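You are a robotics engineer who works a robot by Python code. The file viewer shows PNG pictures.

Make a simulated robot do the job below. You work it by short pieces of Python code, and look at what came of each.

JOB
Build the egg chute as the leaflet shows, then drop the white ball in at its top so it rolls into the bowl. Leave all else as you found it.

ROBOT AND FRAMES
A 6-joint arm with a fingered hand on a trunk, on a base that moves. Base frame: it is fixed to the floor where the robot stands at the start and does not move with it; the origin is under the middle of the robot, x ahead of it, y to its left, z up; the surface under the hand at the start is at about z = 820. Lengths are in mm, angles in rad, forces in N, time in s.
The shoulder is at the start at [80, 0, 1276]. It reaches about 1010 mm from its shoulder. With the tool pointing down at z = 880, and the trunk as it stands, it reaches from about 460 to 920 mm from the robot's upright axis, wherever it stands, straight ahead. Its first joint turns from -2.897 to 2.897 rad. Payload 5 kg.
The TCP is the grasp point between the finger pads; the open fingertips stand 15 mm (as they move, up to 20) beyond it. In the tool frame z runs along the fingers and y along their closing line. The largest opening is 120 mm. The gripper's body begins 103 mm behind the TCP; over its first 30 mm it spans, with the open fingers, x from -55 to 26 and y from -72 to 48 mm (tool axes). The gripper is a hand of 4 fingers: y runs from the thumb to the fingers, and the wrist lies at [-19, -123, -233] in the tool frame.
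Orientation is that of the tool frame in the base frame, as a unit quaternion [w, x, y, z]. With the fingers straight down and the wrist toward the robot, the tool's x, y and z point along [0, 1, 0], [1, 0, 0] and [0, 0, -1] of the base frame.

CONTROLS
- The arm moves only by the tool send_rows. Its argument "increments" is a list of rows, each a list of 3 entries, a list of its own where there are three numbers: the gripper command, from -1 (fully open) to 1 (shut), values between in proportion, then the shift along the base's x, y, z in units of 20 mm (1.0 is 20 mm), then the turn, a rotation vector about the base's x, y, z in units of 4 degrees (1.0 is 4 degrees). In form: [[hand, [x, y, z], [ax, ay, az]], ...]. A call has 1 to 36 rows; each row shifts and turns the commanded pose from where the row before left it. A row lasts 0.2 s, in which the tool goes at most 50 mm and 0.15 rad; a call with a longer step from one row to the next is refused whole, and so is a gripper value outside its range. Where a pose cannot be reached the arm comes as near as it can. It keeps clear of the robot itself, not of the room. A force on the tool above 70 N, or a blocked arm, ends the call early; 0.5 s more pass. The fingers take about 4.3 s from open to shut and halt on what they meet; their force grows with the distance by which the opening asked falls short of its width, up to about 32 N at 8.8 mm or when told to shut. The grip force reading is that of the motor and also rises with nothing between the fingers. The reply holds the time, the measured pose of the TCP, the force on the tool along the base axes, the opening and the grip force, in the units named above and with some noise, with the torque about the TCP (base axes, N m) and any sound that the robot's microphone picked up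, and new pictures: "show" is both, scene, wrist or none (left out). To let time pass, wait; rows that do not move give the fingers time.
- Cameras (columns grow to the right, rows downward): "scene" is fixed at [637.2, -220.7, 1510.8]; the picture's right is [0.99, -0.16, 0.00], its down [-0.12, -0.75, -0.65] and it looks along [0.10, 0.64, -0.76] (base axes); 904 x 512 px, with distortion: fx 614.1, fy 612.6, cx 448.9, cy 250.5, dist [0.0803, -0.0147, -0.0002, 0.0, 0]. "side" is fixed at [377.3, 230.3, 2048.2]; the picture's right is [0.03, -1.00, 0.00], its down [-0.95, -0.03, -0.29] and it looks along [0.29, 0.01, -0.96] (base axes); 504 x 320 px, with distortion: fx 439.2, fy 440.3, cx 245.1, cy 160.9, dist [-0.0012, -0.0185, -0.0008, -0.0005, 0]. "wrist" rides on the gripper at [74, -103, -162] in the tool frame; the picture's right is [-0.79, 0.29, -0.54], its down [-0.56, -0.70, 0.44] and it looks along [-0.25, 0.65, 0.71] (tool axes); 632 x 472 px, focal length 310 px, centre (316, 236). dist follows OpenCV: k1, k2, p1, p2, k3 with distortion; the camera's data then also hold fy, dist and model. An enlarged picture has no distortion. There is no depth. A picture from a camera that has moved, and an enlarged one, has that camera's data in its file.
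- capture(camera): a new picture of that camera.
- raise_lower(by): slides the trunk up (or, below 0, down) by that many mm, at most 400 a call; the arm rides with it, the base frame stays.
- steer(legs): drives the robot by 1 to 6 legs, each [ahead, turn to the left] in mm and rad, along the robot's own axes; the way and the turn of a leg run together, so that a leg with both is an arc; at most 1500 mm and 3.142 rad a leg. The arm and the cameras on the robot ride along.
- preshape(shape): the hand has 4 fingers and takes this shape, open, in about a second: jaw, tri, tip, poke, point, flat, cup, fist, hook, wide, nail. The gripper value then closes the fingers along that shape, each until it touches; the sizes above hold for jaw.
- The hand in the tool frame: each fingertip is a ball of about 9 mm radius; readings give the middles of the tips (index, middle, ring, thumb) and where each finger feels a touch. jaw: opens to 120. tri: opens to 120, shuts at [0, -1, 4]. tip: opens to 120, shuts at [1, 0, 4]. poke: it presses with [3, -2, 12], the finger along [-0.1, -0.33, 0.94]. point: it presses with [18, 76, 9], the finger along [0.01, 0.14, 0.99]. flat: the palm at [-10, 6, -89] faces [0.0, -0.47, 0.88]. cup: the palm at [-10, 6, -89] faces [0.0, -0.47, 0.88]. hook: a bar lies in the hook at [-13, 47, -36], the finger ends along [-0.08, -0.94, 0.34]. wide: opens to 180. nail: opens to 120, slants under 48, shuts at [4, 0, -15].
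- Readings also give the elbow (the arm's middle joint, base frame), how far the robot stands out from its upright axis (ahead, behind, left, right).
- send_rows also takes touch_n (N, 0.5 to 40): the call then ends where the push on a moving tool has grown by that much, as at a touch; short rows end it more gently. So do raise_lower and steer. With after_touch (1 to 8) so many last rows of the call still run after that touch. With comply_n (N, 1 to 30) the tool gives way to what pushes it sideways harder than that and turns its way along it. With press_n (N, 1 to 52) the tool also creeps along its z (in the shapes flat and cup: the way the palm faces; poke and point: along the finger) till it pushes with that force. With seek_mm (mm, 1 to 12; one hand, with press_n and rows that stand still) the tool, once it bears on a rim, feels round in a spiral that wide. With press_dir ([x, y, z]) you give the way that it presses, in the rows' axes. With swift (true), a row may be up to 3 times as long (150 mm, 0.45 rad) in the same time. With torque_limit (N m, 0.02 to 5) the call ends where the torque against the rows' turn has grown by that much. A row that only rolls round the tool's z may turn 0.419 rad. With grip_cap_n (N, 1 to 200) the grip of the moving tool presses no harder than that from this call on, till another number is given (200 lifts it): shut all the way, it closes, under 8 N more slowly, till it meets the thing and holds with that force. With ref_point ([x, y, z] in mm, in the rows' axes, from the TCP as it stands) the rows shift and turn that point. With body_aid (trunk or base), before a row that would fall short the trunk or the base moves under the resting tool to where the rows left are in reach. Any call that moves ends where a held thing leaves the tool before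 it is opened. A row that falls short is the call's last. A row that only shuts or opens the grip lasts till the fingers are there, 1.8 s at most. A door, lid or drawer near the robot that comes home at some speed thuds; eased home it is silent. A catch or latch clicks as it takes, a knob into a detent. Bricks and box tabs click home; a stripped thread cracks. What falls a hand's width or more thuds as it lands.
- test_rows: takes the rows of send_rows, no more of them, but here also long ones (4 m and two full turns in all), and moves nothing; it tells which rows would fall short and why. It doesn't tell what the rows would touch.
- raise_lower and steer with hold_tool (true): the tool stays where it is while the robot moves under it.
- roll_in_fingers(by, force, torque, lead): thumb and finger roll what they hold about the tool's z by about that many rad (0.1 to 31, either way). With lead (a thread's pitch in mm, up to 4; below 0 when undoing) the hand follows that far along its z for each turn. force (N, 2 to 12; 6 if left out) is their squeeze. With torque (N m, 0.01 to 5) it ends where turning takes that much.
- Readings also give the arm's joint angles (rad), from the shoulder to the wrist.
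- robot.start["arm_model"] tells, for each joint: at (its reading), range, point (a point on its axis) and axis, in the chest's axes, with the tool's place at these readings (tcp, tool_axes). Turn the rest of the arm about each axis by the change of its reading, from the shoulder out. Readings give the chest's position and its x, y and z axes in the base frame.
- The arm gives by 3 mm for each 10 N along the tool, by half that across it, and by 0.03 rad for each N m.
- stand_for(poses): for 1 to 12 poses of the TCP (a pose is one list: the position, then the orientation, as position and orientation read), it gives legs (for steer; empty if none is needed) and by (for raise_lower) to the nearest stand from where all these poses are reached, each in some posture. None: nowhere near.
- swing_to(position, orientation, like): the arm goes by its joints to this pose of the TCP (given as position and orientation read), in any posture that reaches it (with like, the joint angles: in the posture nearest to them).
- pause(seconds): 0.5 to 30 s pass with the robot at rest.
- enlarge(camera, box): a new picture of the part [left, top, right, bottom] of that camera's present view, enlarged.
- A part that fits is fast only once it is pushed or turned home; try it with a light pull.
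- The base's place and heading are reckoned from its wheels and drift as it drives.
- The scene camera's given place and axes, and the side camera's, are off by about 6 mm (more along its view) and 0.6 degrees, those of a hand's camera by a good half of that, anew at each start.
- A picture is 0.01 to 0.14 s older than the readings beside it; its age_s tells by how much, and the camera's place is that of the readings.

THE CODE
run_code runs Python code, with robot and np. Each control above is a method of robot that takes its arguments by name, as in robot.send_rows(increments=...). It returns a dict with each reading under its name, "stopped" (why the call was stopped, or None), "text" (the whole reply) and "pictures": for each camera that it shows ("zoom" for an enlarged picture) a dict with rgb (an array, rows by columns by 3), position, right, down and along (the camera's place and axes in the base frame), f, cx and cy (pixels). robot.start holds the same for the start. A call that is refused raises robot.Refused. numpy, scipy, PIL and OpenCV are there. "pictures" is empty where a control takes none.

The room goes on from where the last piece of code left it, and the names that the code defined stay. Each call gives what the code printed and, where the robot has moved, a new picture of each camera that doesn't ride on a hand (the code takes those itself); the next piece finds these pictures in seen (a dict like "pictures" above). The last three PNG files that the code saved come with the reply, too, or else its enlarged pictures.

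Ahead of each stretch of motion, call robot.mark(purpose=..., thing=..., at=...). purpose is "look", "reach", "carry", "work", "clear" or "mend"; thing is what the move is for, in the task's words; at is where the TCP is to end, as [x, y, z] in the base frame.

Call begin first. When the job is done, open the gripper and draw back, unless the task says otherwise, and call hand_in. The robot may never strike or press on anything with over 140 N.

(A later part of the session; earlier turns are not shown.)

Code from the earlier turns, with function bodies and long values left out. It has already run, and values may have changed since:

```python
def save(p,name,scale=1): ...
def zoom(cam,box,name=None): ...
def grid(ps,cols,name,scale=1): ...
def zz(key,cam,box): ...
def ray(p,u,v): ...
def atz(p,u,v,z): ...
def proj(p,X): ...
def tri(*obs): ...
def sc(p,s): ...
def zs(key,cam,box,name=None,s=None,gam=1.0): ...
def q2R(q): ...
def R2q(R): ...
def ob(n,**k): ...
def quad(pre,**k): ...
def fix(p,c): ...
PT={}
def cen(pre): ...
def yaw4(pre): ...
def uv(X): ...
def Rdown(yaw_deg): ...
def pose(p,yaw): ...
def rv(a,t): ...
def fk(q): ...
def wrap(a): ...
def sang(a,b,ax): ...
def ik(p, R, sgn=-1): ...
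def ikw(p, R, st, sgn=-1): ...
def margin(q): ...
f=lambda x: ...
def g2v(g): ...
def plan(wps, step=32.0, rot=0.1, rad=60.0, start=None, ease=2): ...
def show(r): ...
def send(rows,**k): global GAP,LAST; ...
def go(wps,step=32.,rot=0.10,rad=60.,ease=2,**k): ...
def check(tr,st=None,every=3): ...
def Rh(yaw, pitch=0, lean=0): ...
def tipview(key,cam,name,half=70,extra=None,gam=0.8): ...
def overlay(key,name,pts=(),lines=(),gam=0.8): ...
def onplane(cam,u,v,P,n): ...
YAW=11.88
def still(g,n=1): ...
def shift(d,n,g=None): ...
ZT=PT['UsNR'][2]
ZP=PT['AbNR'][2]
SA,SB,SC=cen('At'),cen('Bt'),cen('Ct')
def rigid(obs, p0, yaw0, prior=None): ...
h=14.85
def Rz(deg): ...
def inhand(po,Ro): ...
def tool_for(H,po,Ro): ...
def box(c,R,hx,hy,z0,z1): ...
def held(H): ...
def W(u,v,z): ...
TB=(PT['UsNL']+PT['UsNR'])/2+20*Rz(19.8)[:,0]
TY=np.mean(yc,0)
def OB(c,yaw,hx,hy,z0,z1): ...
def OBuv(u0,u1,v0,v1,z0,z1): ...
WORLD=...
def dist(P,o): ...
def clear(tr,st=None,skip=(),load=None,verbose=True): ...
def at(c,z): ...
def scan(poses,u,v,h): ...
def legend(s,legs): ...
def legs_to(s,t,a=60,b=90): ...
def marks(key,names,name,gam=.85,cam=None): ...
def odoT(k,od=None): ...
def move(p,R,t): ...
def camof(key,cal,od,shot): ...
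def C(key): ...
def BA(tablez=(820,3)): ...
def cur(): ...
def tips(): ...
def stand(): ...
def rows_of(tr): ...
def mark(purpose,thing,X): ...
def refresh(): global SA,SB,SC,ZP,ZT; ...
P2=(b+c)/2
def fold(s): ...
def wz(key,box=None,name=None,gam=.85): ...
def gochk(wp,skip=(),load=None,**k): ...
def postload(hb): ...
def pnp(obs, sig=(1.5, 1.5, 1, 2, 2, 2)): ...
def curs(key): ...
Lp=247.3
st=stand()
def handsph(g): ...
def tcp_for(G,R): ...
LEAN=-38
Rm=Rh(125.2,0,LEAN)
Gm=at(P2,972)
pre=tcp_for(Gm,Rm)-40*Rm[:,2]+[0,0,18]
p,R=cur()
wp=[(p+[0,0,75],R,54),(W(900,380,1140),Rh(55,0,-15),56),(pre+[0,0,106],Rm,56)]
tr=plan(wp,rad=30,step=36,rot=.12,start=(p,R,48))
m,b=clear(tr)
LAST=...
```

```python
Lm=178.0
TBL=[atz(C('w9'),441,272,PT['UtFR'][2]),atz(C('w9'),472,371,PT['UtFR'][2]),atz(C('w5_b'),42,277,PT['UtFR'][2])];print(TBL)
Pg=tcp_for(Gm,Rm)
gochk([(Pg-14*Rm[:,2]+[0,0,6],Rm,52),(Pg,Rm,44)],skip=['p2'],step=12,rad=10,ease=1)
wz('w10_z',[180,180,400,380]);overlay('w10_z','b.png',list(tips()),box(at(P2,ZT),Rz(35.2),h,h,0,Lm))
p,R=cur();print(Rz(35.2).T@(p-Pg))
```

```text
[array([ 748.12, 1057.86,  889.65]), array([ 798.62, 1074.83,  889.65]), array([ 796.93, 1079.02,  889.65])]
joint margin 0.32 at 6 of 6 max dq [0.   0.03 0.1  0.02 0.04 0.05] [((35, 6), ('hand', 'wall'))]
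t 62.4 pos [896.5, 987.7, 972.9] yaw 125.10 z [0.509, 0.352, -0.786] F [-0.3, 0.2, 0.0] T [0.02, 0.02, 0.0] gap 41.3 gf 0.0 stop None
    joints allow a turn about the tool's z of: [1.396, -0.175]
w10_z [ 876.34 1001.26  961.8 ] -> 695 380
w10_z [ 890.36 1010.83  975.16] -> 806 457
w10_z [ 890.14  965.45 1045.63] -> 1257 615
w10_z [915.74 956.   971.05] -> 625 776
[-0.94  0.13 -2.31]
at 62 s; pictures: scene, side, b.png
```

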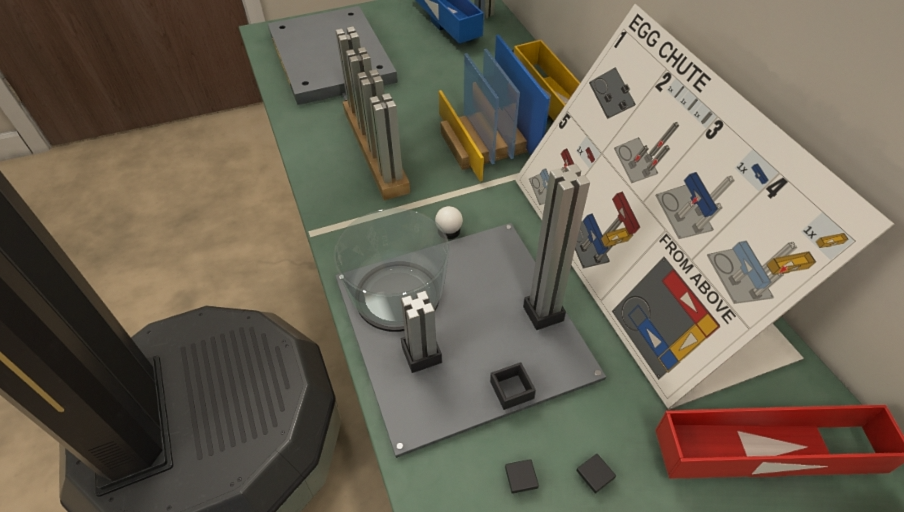

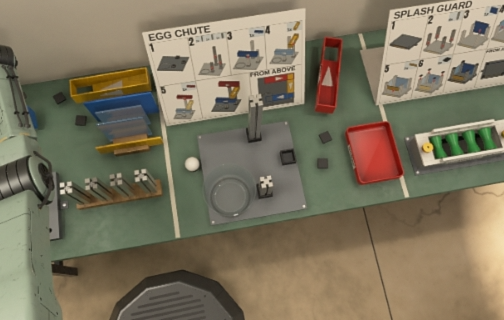

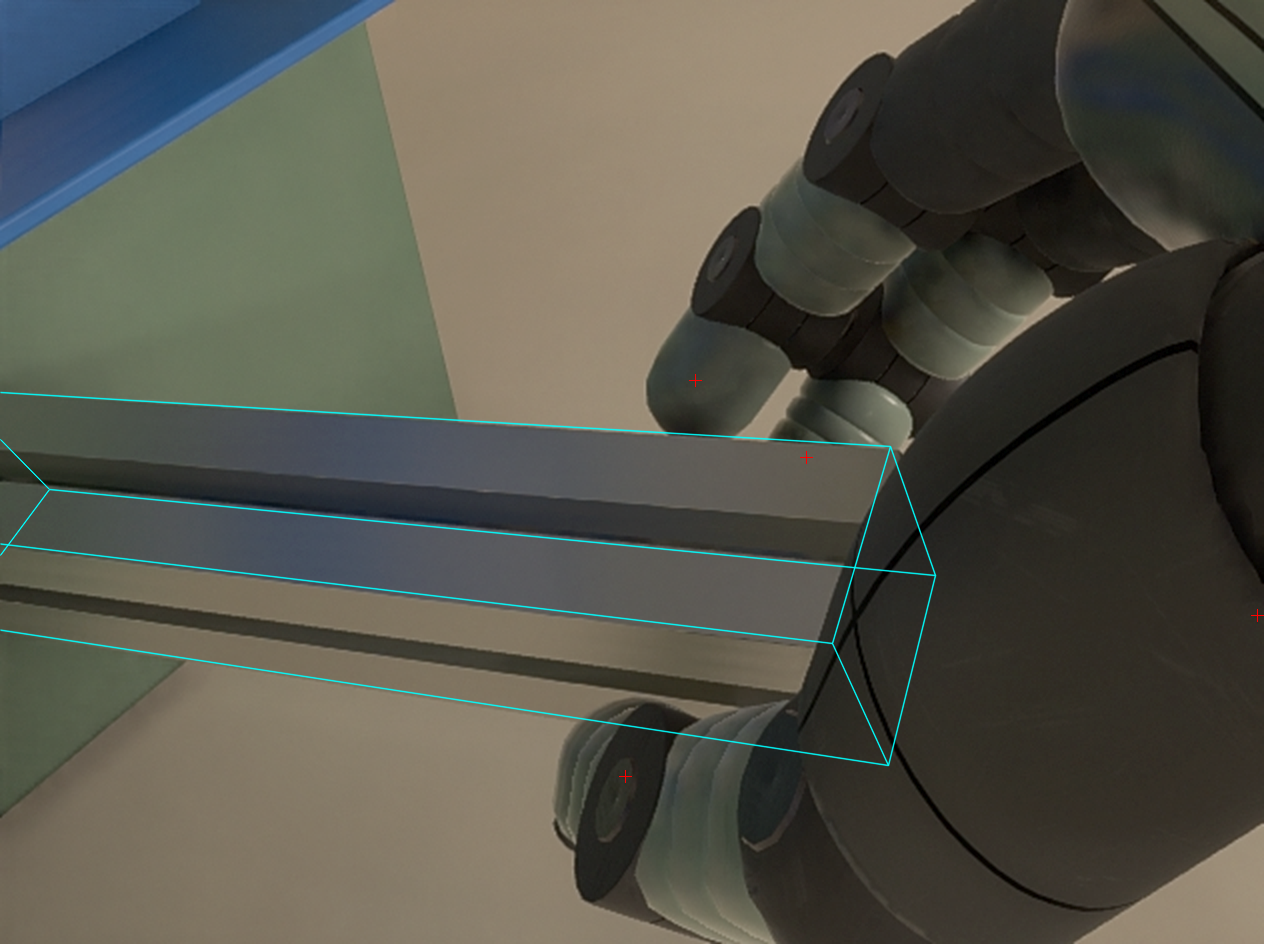

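```python
send(shift(Rz(35.2)@[0.9,-0.2,0.5],1,36)+still(0,2))
H=inhand(at(P2,ZT),Rz(35.2));print(H)
wz('w11_z',[100,180,400,380]);overlay('w11_z','b.png',[],box(at(P2,ZT),Rz(35.2),h,h,0,Lm))
st=stand()
for z in(1500,1520,1535,1550):
    o=[]
    for G,R,sk in((at(TB,868),Rh(19.5),['blue','p2']),(at(TY,868),Rh(12.6,10),['yellow'])):
        m,b=clear([(tcp_for(G,R),R,64)],st[:3]+[z],skip=sk,verbose=False);o.append('%.2f %s'%(m,sorted([(v[0],k) for k,v in b.items()])[:3]))
    print(' ',z,' | '.join(o))
def loadpts(H,hx,hy,z0,z1,n=(2,2,10)):
    P=np.array([[x,y,z] for x in np.linspace(-hx,hx,n[0]) for y in np.linspace(-hy,hy,n[1]) for z in np.linspace(z0,z1,n[2])]);return H[0]+P@H[1].T
def tw(H,P,yaw,g=0): return (*tool_for(H,P,Rz(yaw)),g)
wpm=[tw(H,W(990,740,945),25),tw(H,W(810,590,945),-15),tw(H,W(800,290,945),-58),tw(H,W(762,150,965),YAW-90),tw(H,W(745,30,965),YAW-90),tw(H,at(SB,940),YAW-90),tw(H,SB+[0,0,14],YAW-90)]
p,R=cur();clear(plan(wpm,rad=50,step=34,rot=.11,start=(p+[0,0,85],R,0)),st[:3]+[st[3]+85],skip=['p2','table'],load=loadpts(H,15,15,0,179));
```

```text
t 64.5 pos [896.7, 988.7, 973.4] yaw 125.25 z [0.506, 0.354, -0.787] F [0.1, -0.8, -1.1] T [-0.04, -0.01, -0.02] gap 23.8 gf 32.5 stop None
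    mean force: [-0.3, 0.01, -0.03]
    touch: [[10.0, 14.6, 4.4], [-11.6, 15.0, 5.0], -, [-0.8, -15.3, 3.6]]
    joints allow a turn about the tool's z of: [1.396, -0.175]
(array([ 92.97,  -0.66, 121.63]), array([[-0.79,  0.  , -0.62],
       [ 0.01,  1.  , -0.  ],
       [ 0.62, -0.01, -0.79]]))
  1500 0.55 [(37, ('hand', 'table')), (70, ('hand', 'wall')), (124, ('arm', 'rack'))] | 0.71 [(-6, ('hand', 'panel')), (4, ('hand', 'wall')), (26, ('hand', 'panel2'))]
  1520 0.44 [(37, ('hand', 'table')), (70, ('hand', 'wall')), (138, ('arm', 'rack'))] | 0.61 [(-6, ('hand', 'panel')), (4, ('hand', 'wall')), (26, ('hand', 'panel2'))]
  1535 0.32 [(37, ('hand', 'table')), (70, ('hand', 'wall')), (149, ('arm', 'rack'))] | 0.53 [(-6, ('hand', 'panel')), (4, ('hand', 'wall')), (26, ('hand', 'panel2'))]
  1550 0.13 [(37, ('hand', 'table')), (70, ('hand', 'wall')), (161, ('arm', 'rack'))] | 0.42 [(-6, ('hand', 'panel')), (4, ('hand', 'wall')), (26, ('hand', 'panel2'))]
joint margin 0.23 at 15 of 33 max dq [0.09 0.12 0.25 0.09 0.09 0.14] [((19, 33), ('hand', 'p3')), ((24, 18), ('load', 'rack')), ((32, 2), ('load', 'blue')), ((33, 22), ('load', 'bowl')), ((39, 0), ('hand', 'wall')), ((39, 0), ('load', 'wall')), ((44, 28), ('load', 'p1'))]
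at 64 s; pictures: scene, side, b.png
```

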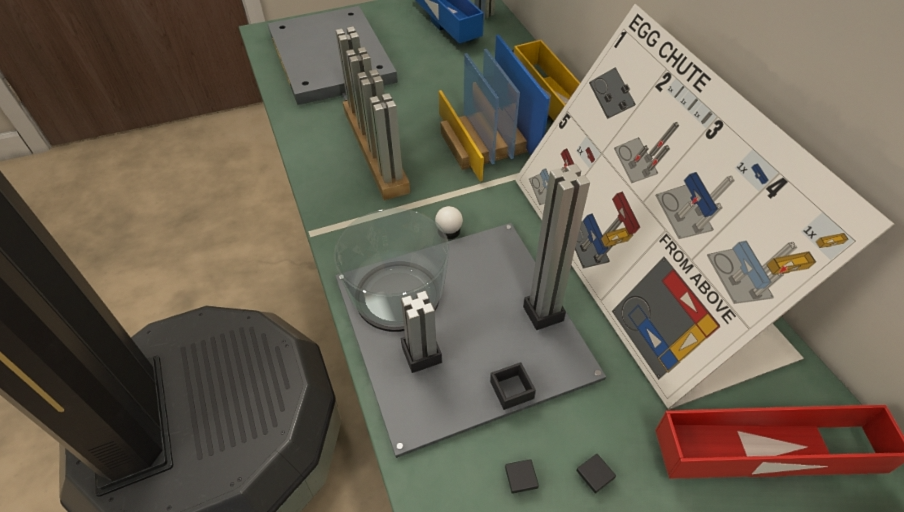

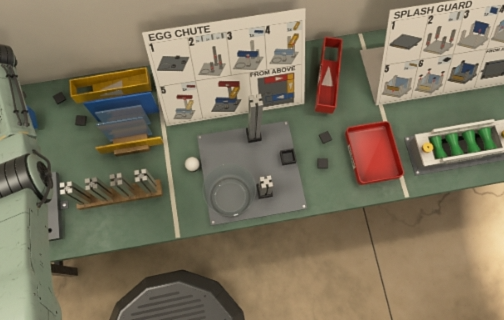

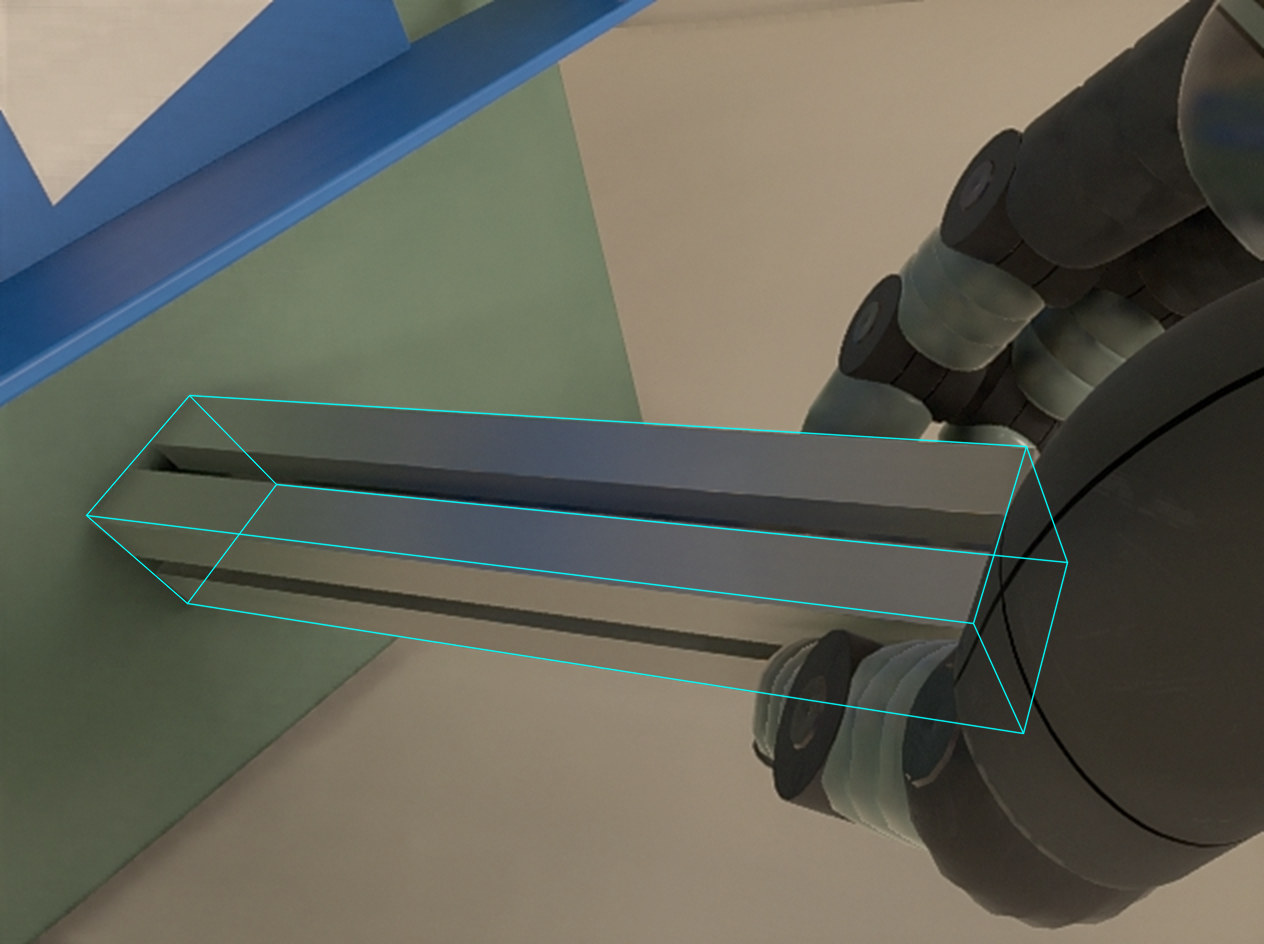

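```python
mark('carry','medium post',tool_for(H,at(SB,ZP),Rz(YAW-90))[0])
LAST=robot.raise_lower(by=85);show(LAST)
gochk(wpm,skip=['p2','table'],load=loadpts(H,15,15,0,179),rad=50,step=34,rot=.11)
zs('s_h16','scene',[450,290,610,415]);overlay('s_h16','a.png',lines=box(*held(H),h,h,0,Lm)[:2],gam=.7)
wz('w12_z',[60,180,400,400]);overlay('w12_z','b.png',[PT['Bt'+c] for c in('NL','FL','FR','NR')],box(*held(H),h,h,0,Lm)[:2],gam=.7)
print(held(H)[0]-SB)
```

```text
t 66.0 pos [898.3, 987.4, 1058.4] yaw 125.25 z [0.506, 0.354, -0.787] F [0.5, -0.1, -1.5] T [0.02, 0.0, 0.06] gap 23.4 gf 32.5 stop None
    touch: [[11.0, 15.0, 4.0], [-11.7, 15.1, 4.2], -, [-1.3, -15.3, 3.9]]
joint margin 0.24 at 15 of 33 max dq [0.09 0.12 0.26 0.09 0.09 0.14] [((19, 33), ('hand', 'p3')), ((24, 18), ('load', 'rack')), ((32, 2), ('load', 'blue')), ((33, 22), ('load', 'bowl')), ((37, 0), ('load', 'wall')), ((38, 0), ('hand', 'wall')), ((44, 28), ('load', 'p1'))]
t 73.2 pos [765.1, 122.8, 1016.2] yaw 12.01 z [0.125, -0.606, -0.786] F [0.9, 0.0, -0.9] T [-0.02, -0.03, 0.01] gap 23.1 gf 32.2 stop None
    touch: [[10.1, 14.3, 3.8], [-11.4, 14.6, 3.6], -, [-1.7, -14.5, 4.2]]
    joints allow a turn about the tool's z of: [3.316, -2.443]
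w12_z [736.14 129.24 848.77] -> 146 488
w12_z [775.24 137.49 848.73] -> 273 347
w12_z [783.3   98.49 848.82] -> 376 451
w12_z [744.47  90.29 848.86] -> 271 588
[-0.5  -0.75 14.34]
at 73 s; pictures: scene, side, a.png, b.png
```

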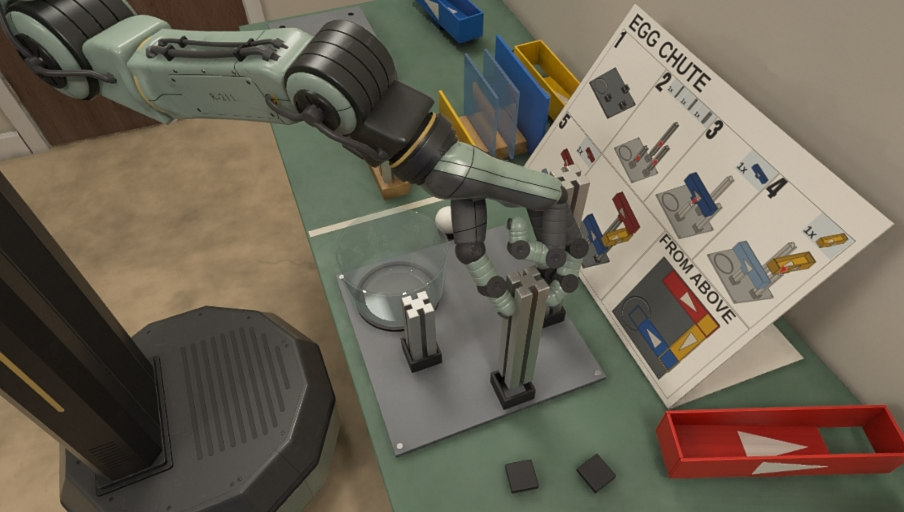

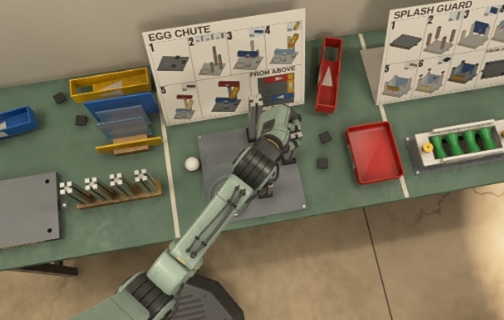

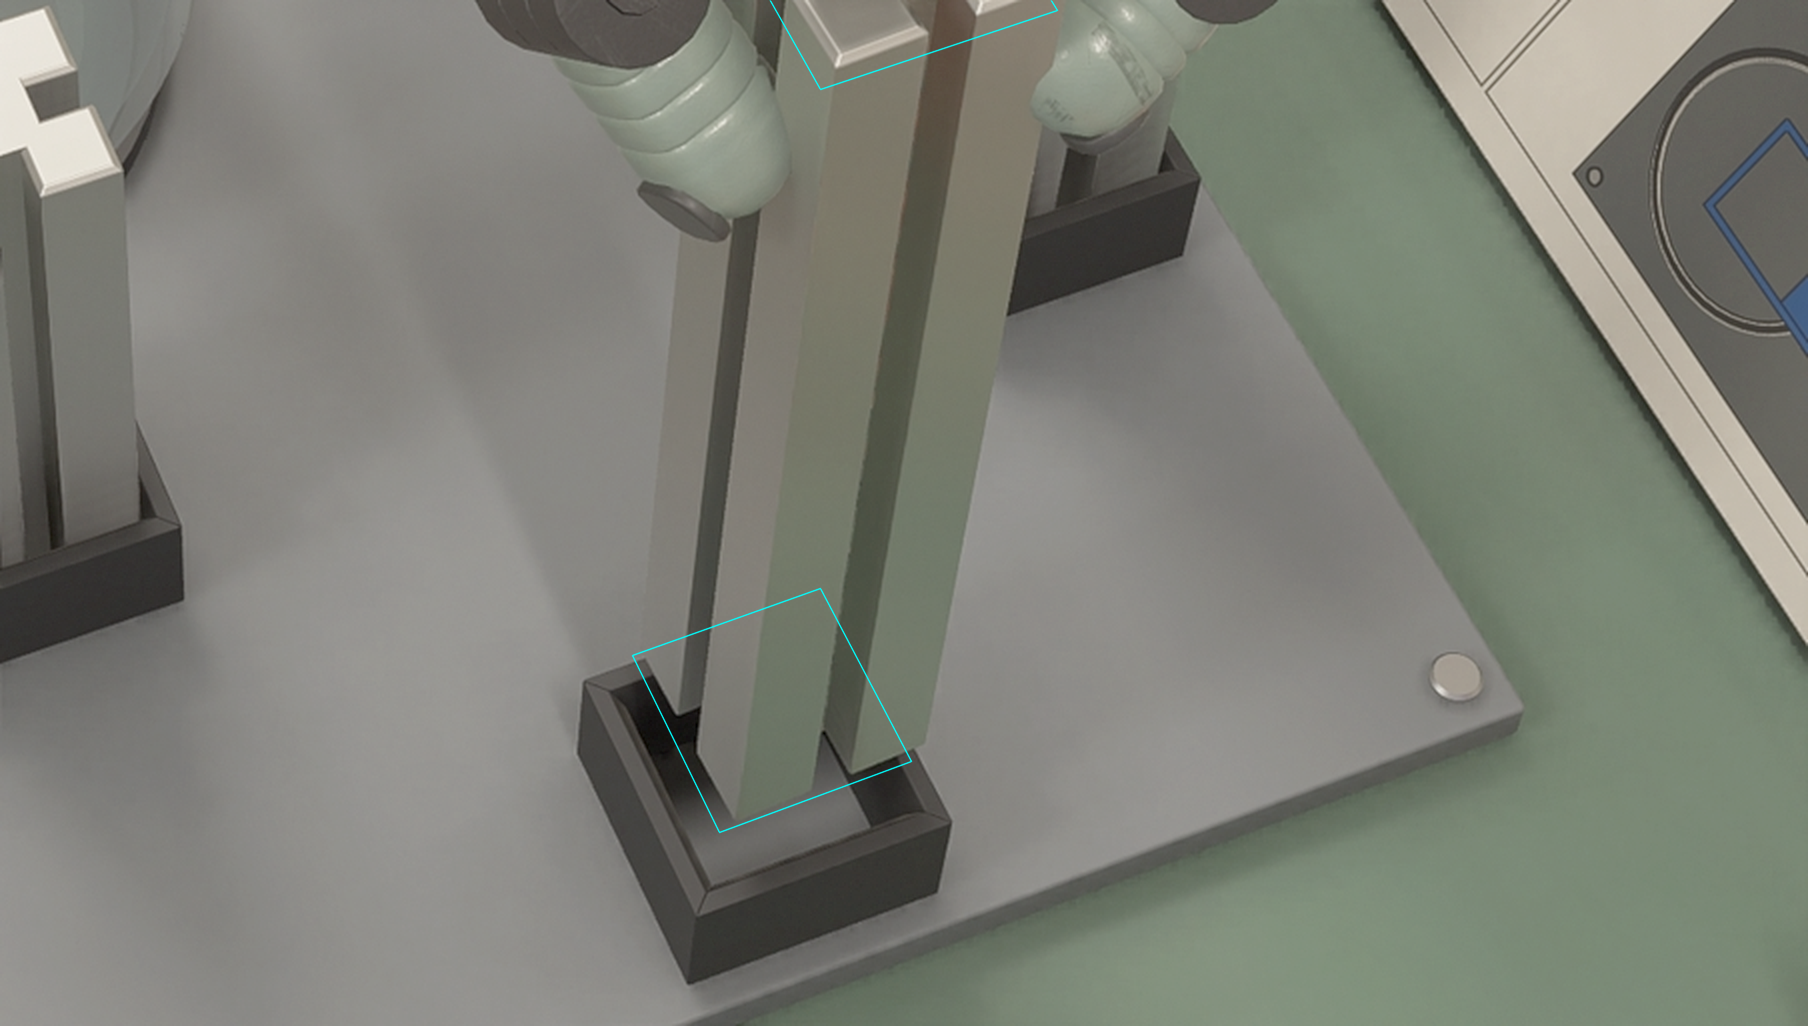

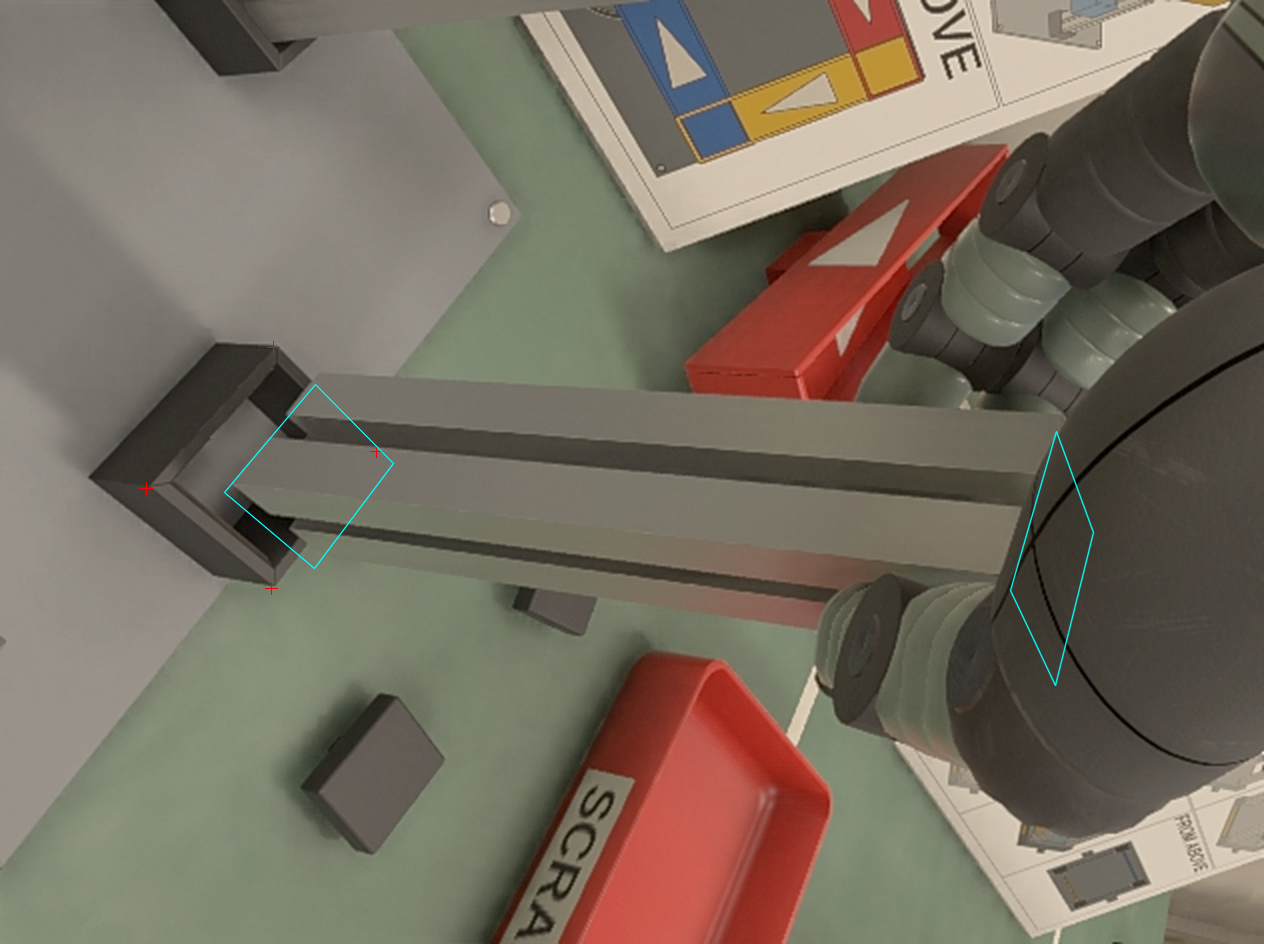

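```python
pnp([('w12_z','BtNL',(149,485)),('w12_z','BtFL',(276,345)),('w12_z','BtNR',(274,586)),('w12_z','BbNL',(89,477)),('w12_z','scFR',(501,212)),('w12_z','CtNR',(280,71)),('w12_z','CbNR',(219,76))])
po,Ro=rigid([('s_h16',(-h,-h,0),(736,820)),('s_h16',(h,-h,0),(925,745)),('s_h16',(-h,-h,Lm),(836,68)),
 ('w12_z',(-h,h,0),(232,485)),('w12_z',(h,h,0),(320,374))],SB,YAW)
H=inhand(po,Ro)
if np.linalg.norm((po-SB)[:2])<5:
    pt,Rt=tool_for(H,SB+[0,0,5],Rz(YAW))
    tr=plan([(pt,Rt,0),(pt-[0,0,13],Rt,0)],step=3.5,rot=.02,rad=2,ease=0)
    send(rows_of(tr),touch_n=4);print(held(H)[0]-SB)
    if not LAST['stopped']:
        mark('work','medium post',tool_for(H,at(SB,ZP),Rz(YAW))[0])
        send(shift([0,0,-9],3)+shift([0,0,-14],6),touch_n=16);print(held(H)[0]-at(SB,ZP))
zs('s_h17','scene',[450,275,610,415]);overlay('s_h17','a.png',lines=box(at(SB,ZP),Rz(YAW),h,h,0,Lm),gam=.7);
```

```text
shot w12 [-0.59  0.01  0.05 -0.05  0.06 -0.81] res [-0.6  0.4 -0.9 -0.5 -0.4 -0.5  1.2  1.2 -0.4  1.3 -0.6 -1.4  1.8 -0.2]
res px [-0.2  1.5 -0.9 -0.8  0.  -0.1  1.2 -1.2 -0.2 -0.2]
pos [761.09 114.23 864.03] d [ 1.3   0.35 15.24] rot mrad [-8.52 -1.05 40.12] sd [0.2  0.2  0.38 2.05 1.66 8.55]
t 75.0 pos [765.0, 119.1, 994.4] yaw 9.75 z [0.102, -0.601, -0.792] F [-1.1, 0.0, -1.0] T [0.03, -0.02, 0.03] gap 23.1 gf 31.9 stop None
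    touch: [[9.6, 14.2, 3.7], [-11.7, 14.5, 3.6], -, [-2.3, -15.3, 4.4]]
    joints allow a turn about the tool's z of: [3.142, -2.618]
[ 1.46 -1.59 -6.57]
t 77.0 pos [763.8, 120.6, 980.3] yaw 9.83 z [0.107, -0.607, -0.788] F [0.0, 0.3, 11.1] T [-0.04, -0.07, -0.06] gap 23.7 gf 32.8 stop None
    touch: [[9.5, 13.9, 3.6], [-11.3, 14.7, 3.9], -, [-3.1, -14.1, 4.7]]
    joints allow a turn about the tool's z of: [2.967, -2.443]
[ 0.97 -1.18  0.27]
at 77 s; pictures: scene, side, a.png
```

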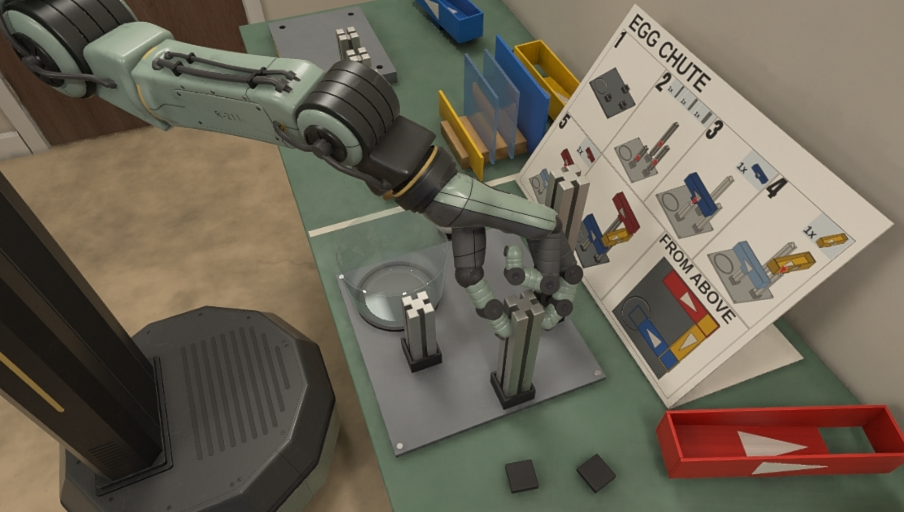

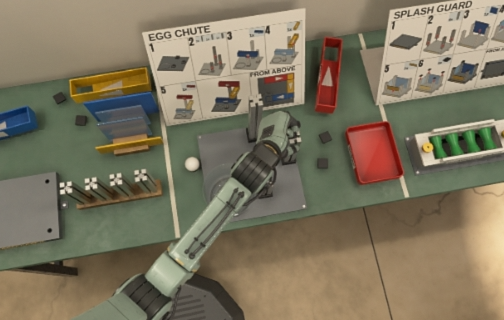

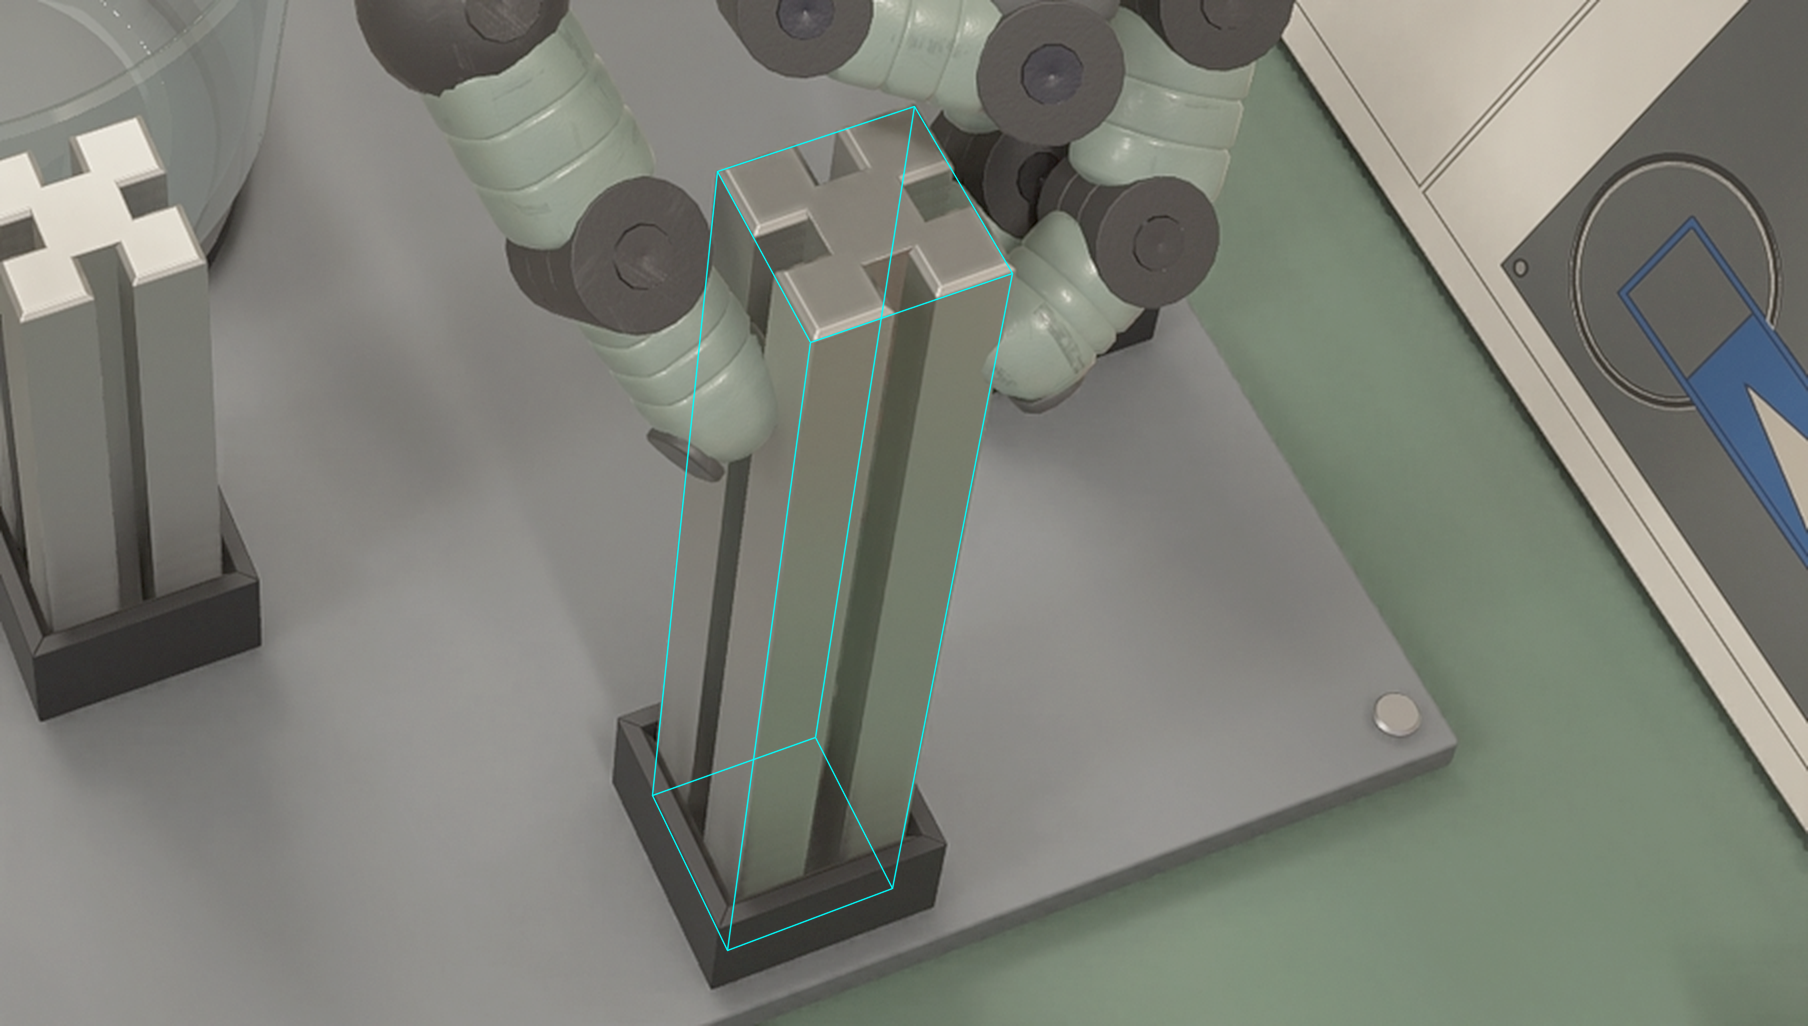

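```python
WORLD['p2']=OB(SB,YAW,15,15,828,1007)
TB=np.array([810.3,964.0,ZT]);YB=19.7;Rg=Rh(YB);Pg=tcp_for(at(TB,871),Rg)
def trough(c,R): return box(c,R,26.6,113,22,69.4)+box(c,R,20,20,0,22)[:1]
p,R=cur();mark('clear','medium post',p+[0,0,60])
wp=[(p+[0,0,62],R,44),(W(745,40,1125),Rh(YAW,0,-25),56),(W(850,520,1085),Rh(17,0,-5),72),(Pg+[0,0,110],Rg,76),(Pg+[0,0,48],Rg,76)]
tr=plan(wp,rad=40,step=38,rot=.12,start=(p,R,42));m,b=clear(tr);t=robot.test_rows(increments=rows_of(tr))['text'];print(t)
if m>0.05 and 'every row' in t:
    send(shift([0,0,7],1)+still(42,1));mark('reach','blue trough',Pg);send(rows_of(tr))
    wz('w13');overlay('w13','a.png',[],trough(TB,Rz(YB)))
    zs('s_h18','scene',[390,0,540,85]);overlay('s_h18','b.png',list(tips()),trough(TB,Rz(YB)))
    zs('s_h19','scene',[450,275,610,415]);overlay('s_h19','c.png',lines=box(at(SB,ZP),Rz(YAW),h,h,0,Lm),gam=.7);
```

```text
joint margin 0.35 at 13 of 30 max dq [0.08 0.07 0.18 0.04 0.16 0.07] [((4, 1), ('hand', 'p2')), ((17, 0), ('hand', 'p3')), ((25, 30), ('hand', 'blue'))]
every row is in reach
fingertips at the last pose, as now bent (base frame): [[825.0, 988.0, 909.0], [833.0, 968.0, 909.0], [817.0, 939.0, 991.0], [790.0, 963.0, 910.0]]
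t 78.7 pos [762.3, 122.5, 977.1] yaw 9.90 z [0.103, -0.601, -0.792] F [-0.1, 0.9, -0.5] T [0.01, 0.0, 0.0] gap 43.4 gf 0.1 stop None
    joints allow a turn about the tool's z of: [3.142, -2.618]
t 85.1 pos [810.8, 973.7, 922.3] yaw 20.52 z [-0.007, 0.0, -1.0] F [0.5, 0.1, 0.4] T [0.0, 0.01, 0.03] gap 73.7 gf 0.1 stop None
    joints allow a turn about the tool's z of: [0.524, -0.873]
s_h18 [851.76 993.4  917.12] -> 856 -371
s_h18 [859.01 971.02 918.16] -> 923 -318
s_h18 [816.81 932.35 988.16] -> 704 -624
s_h18 [766.9  949.51 920.02] -> 386 -217
at 85 s; pictures: scene, side, a.png, b.png, c.png
```

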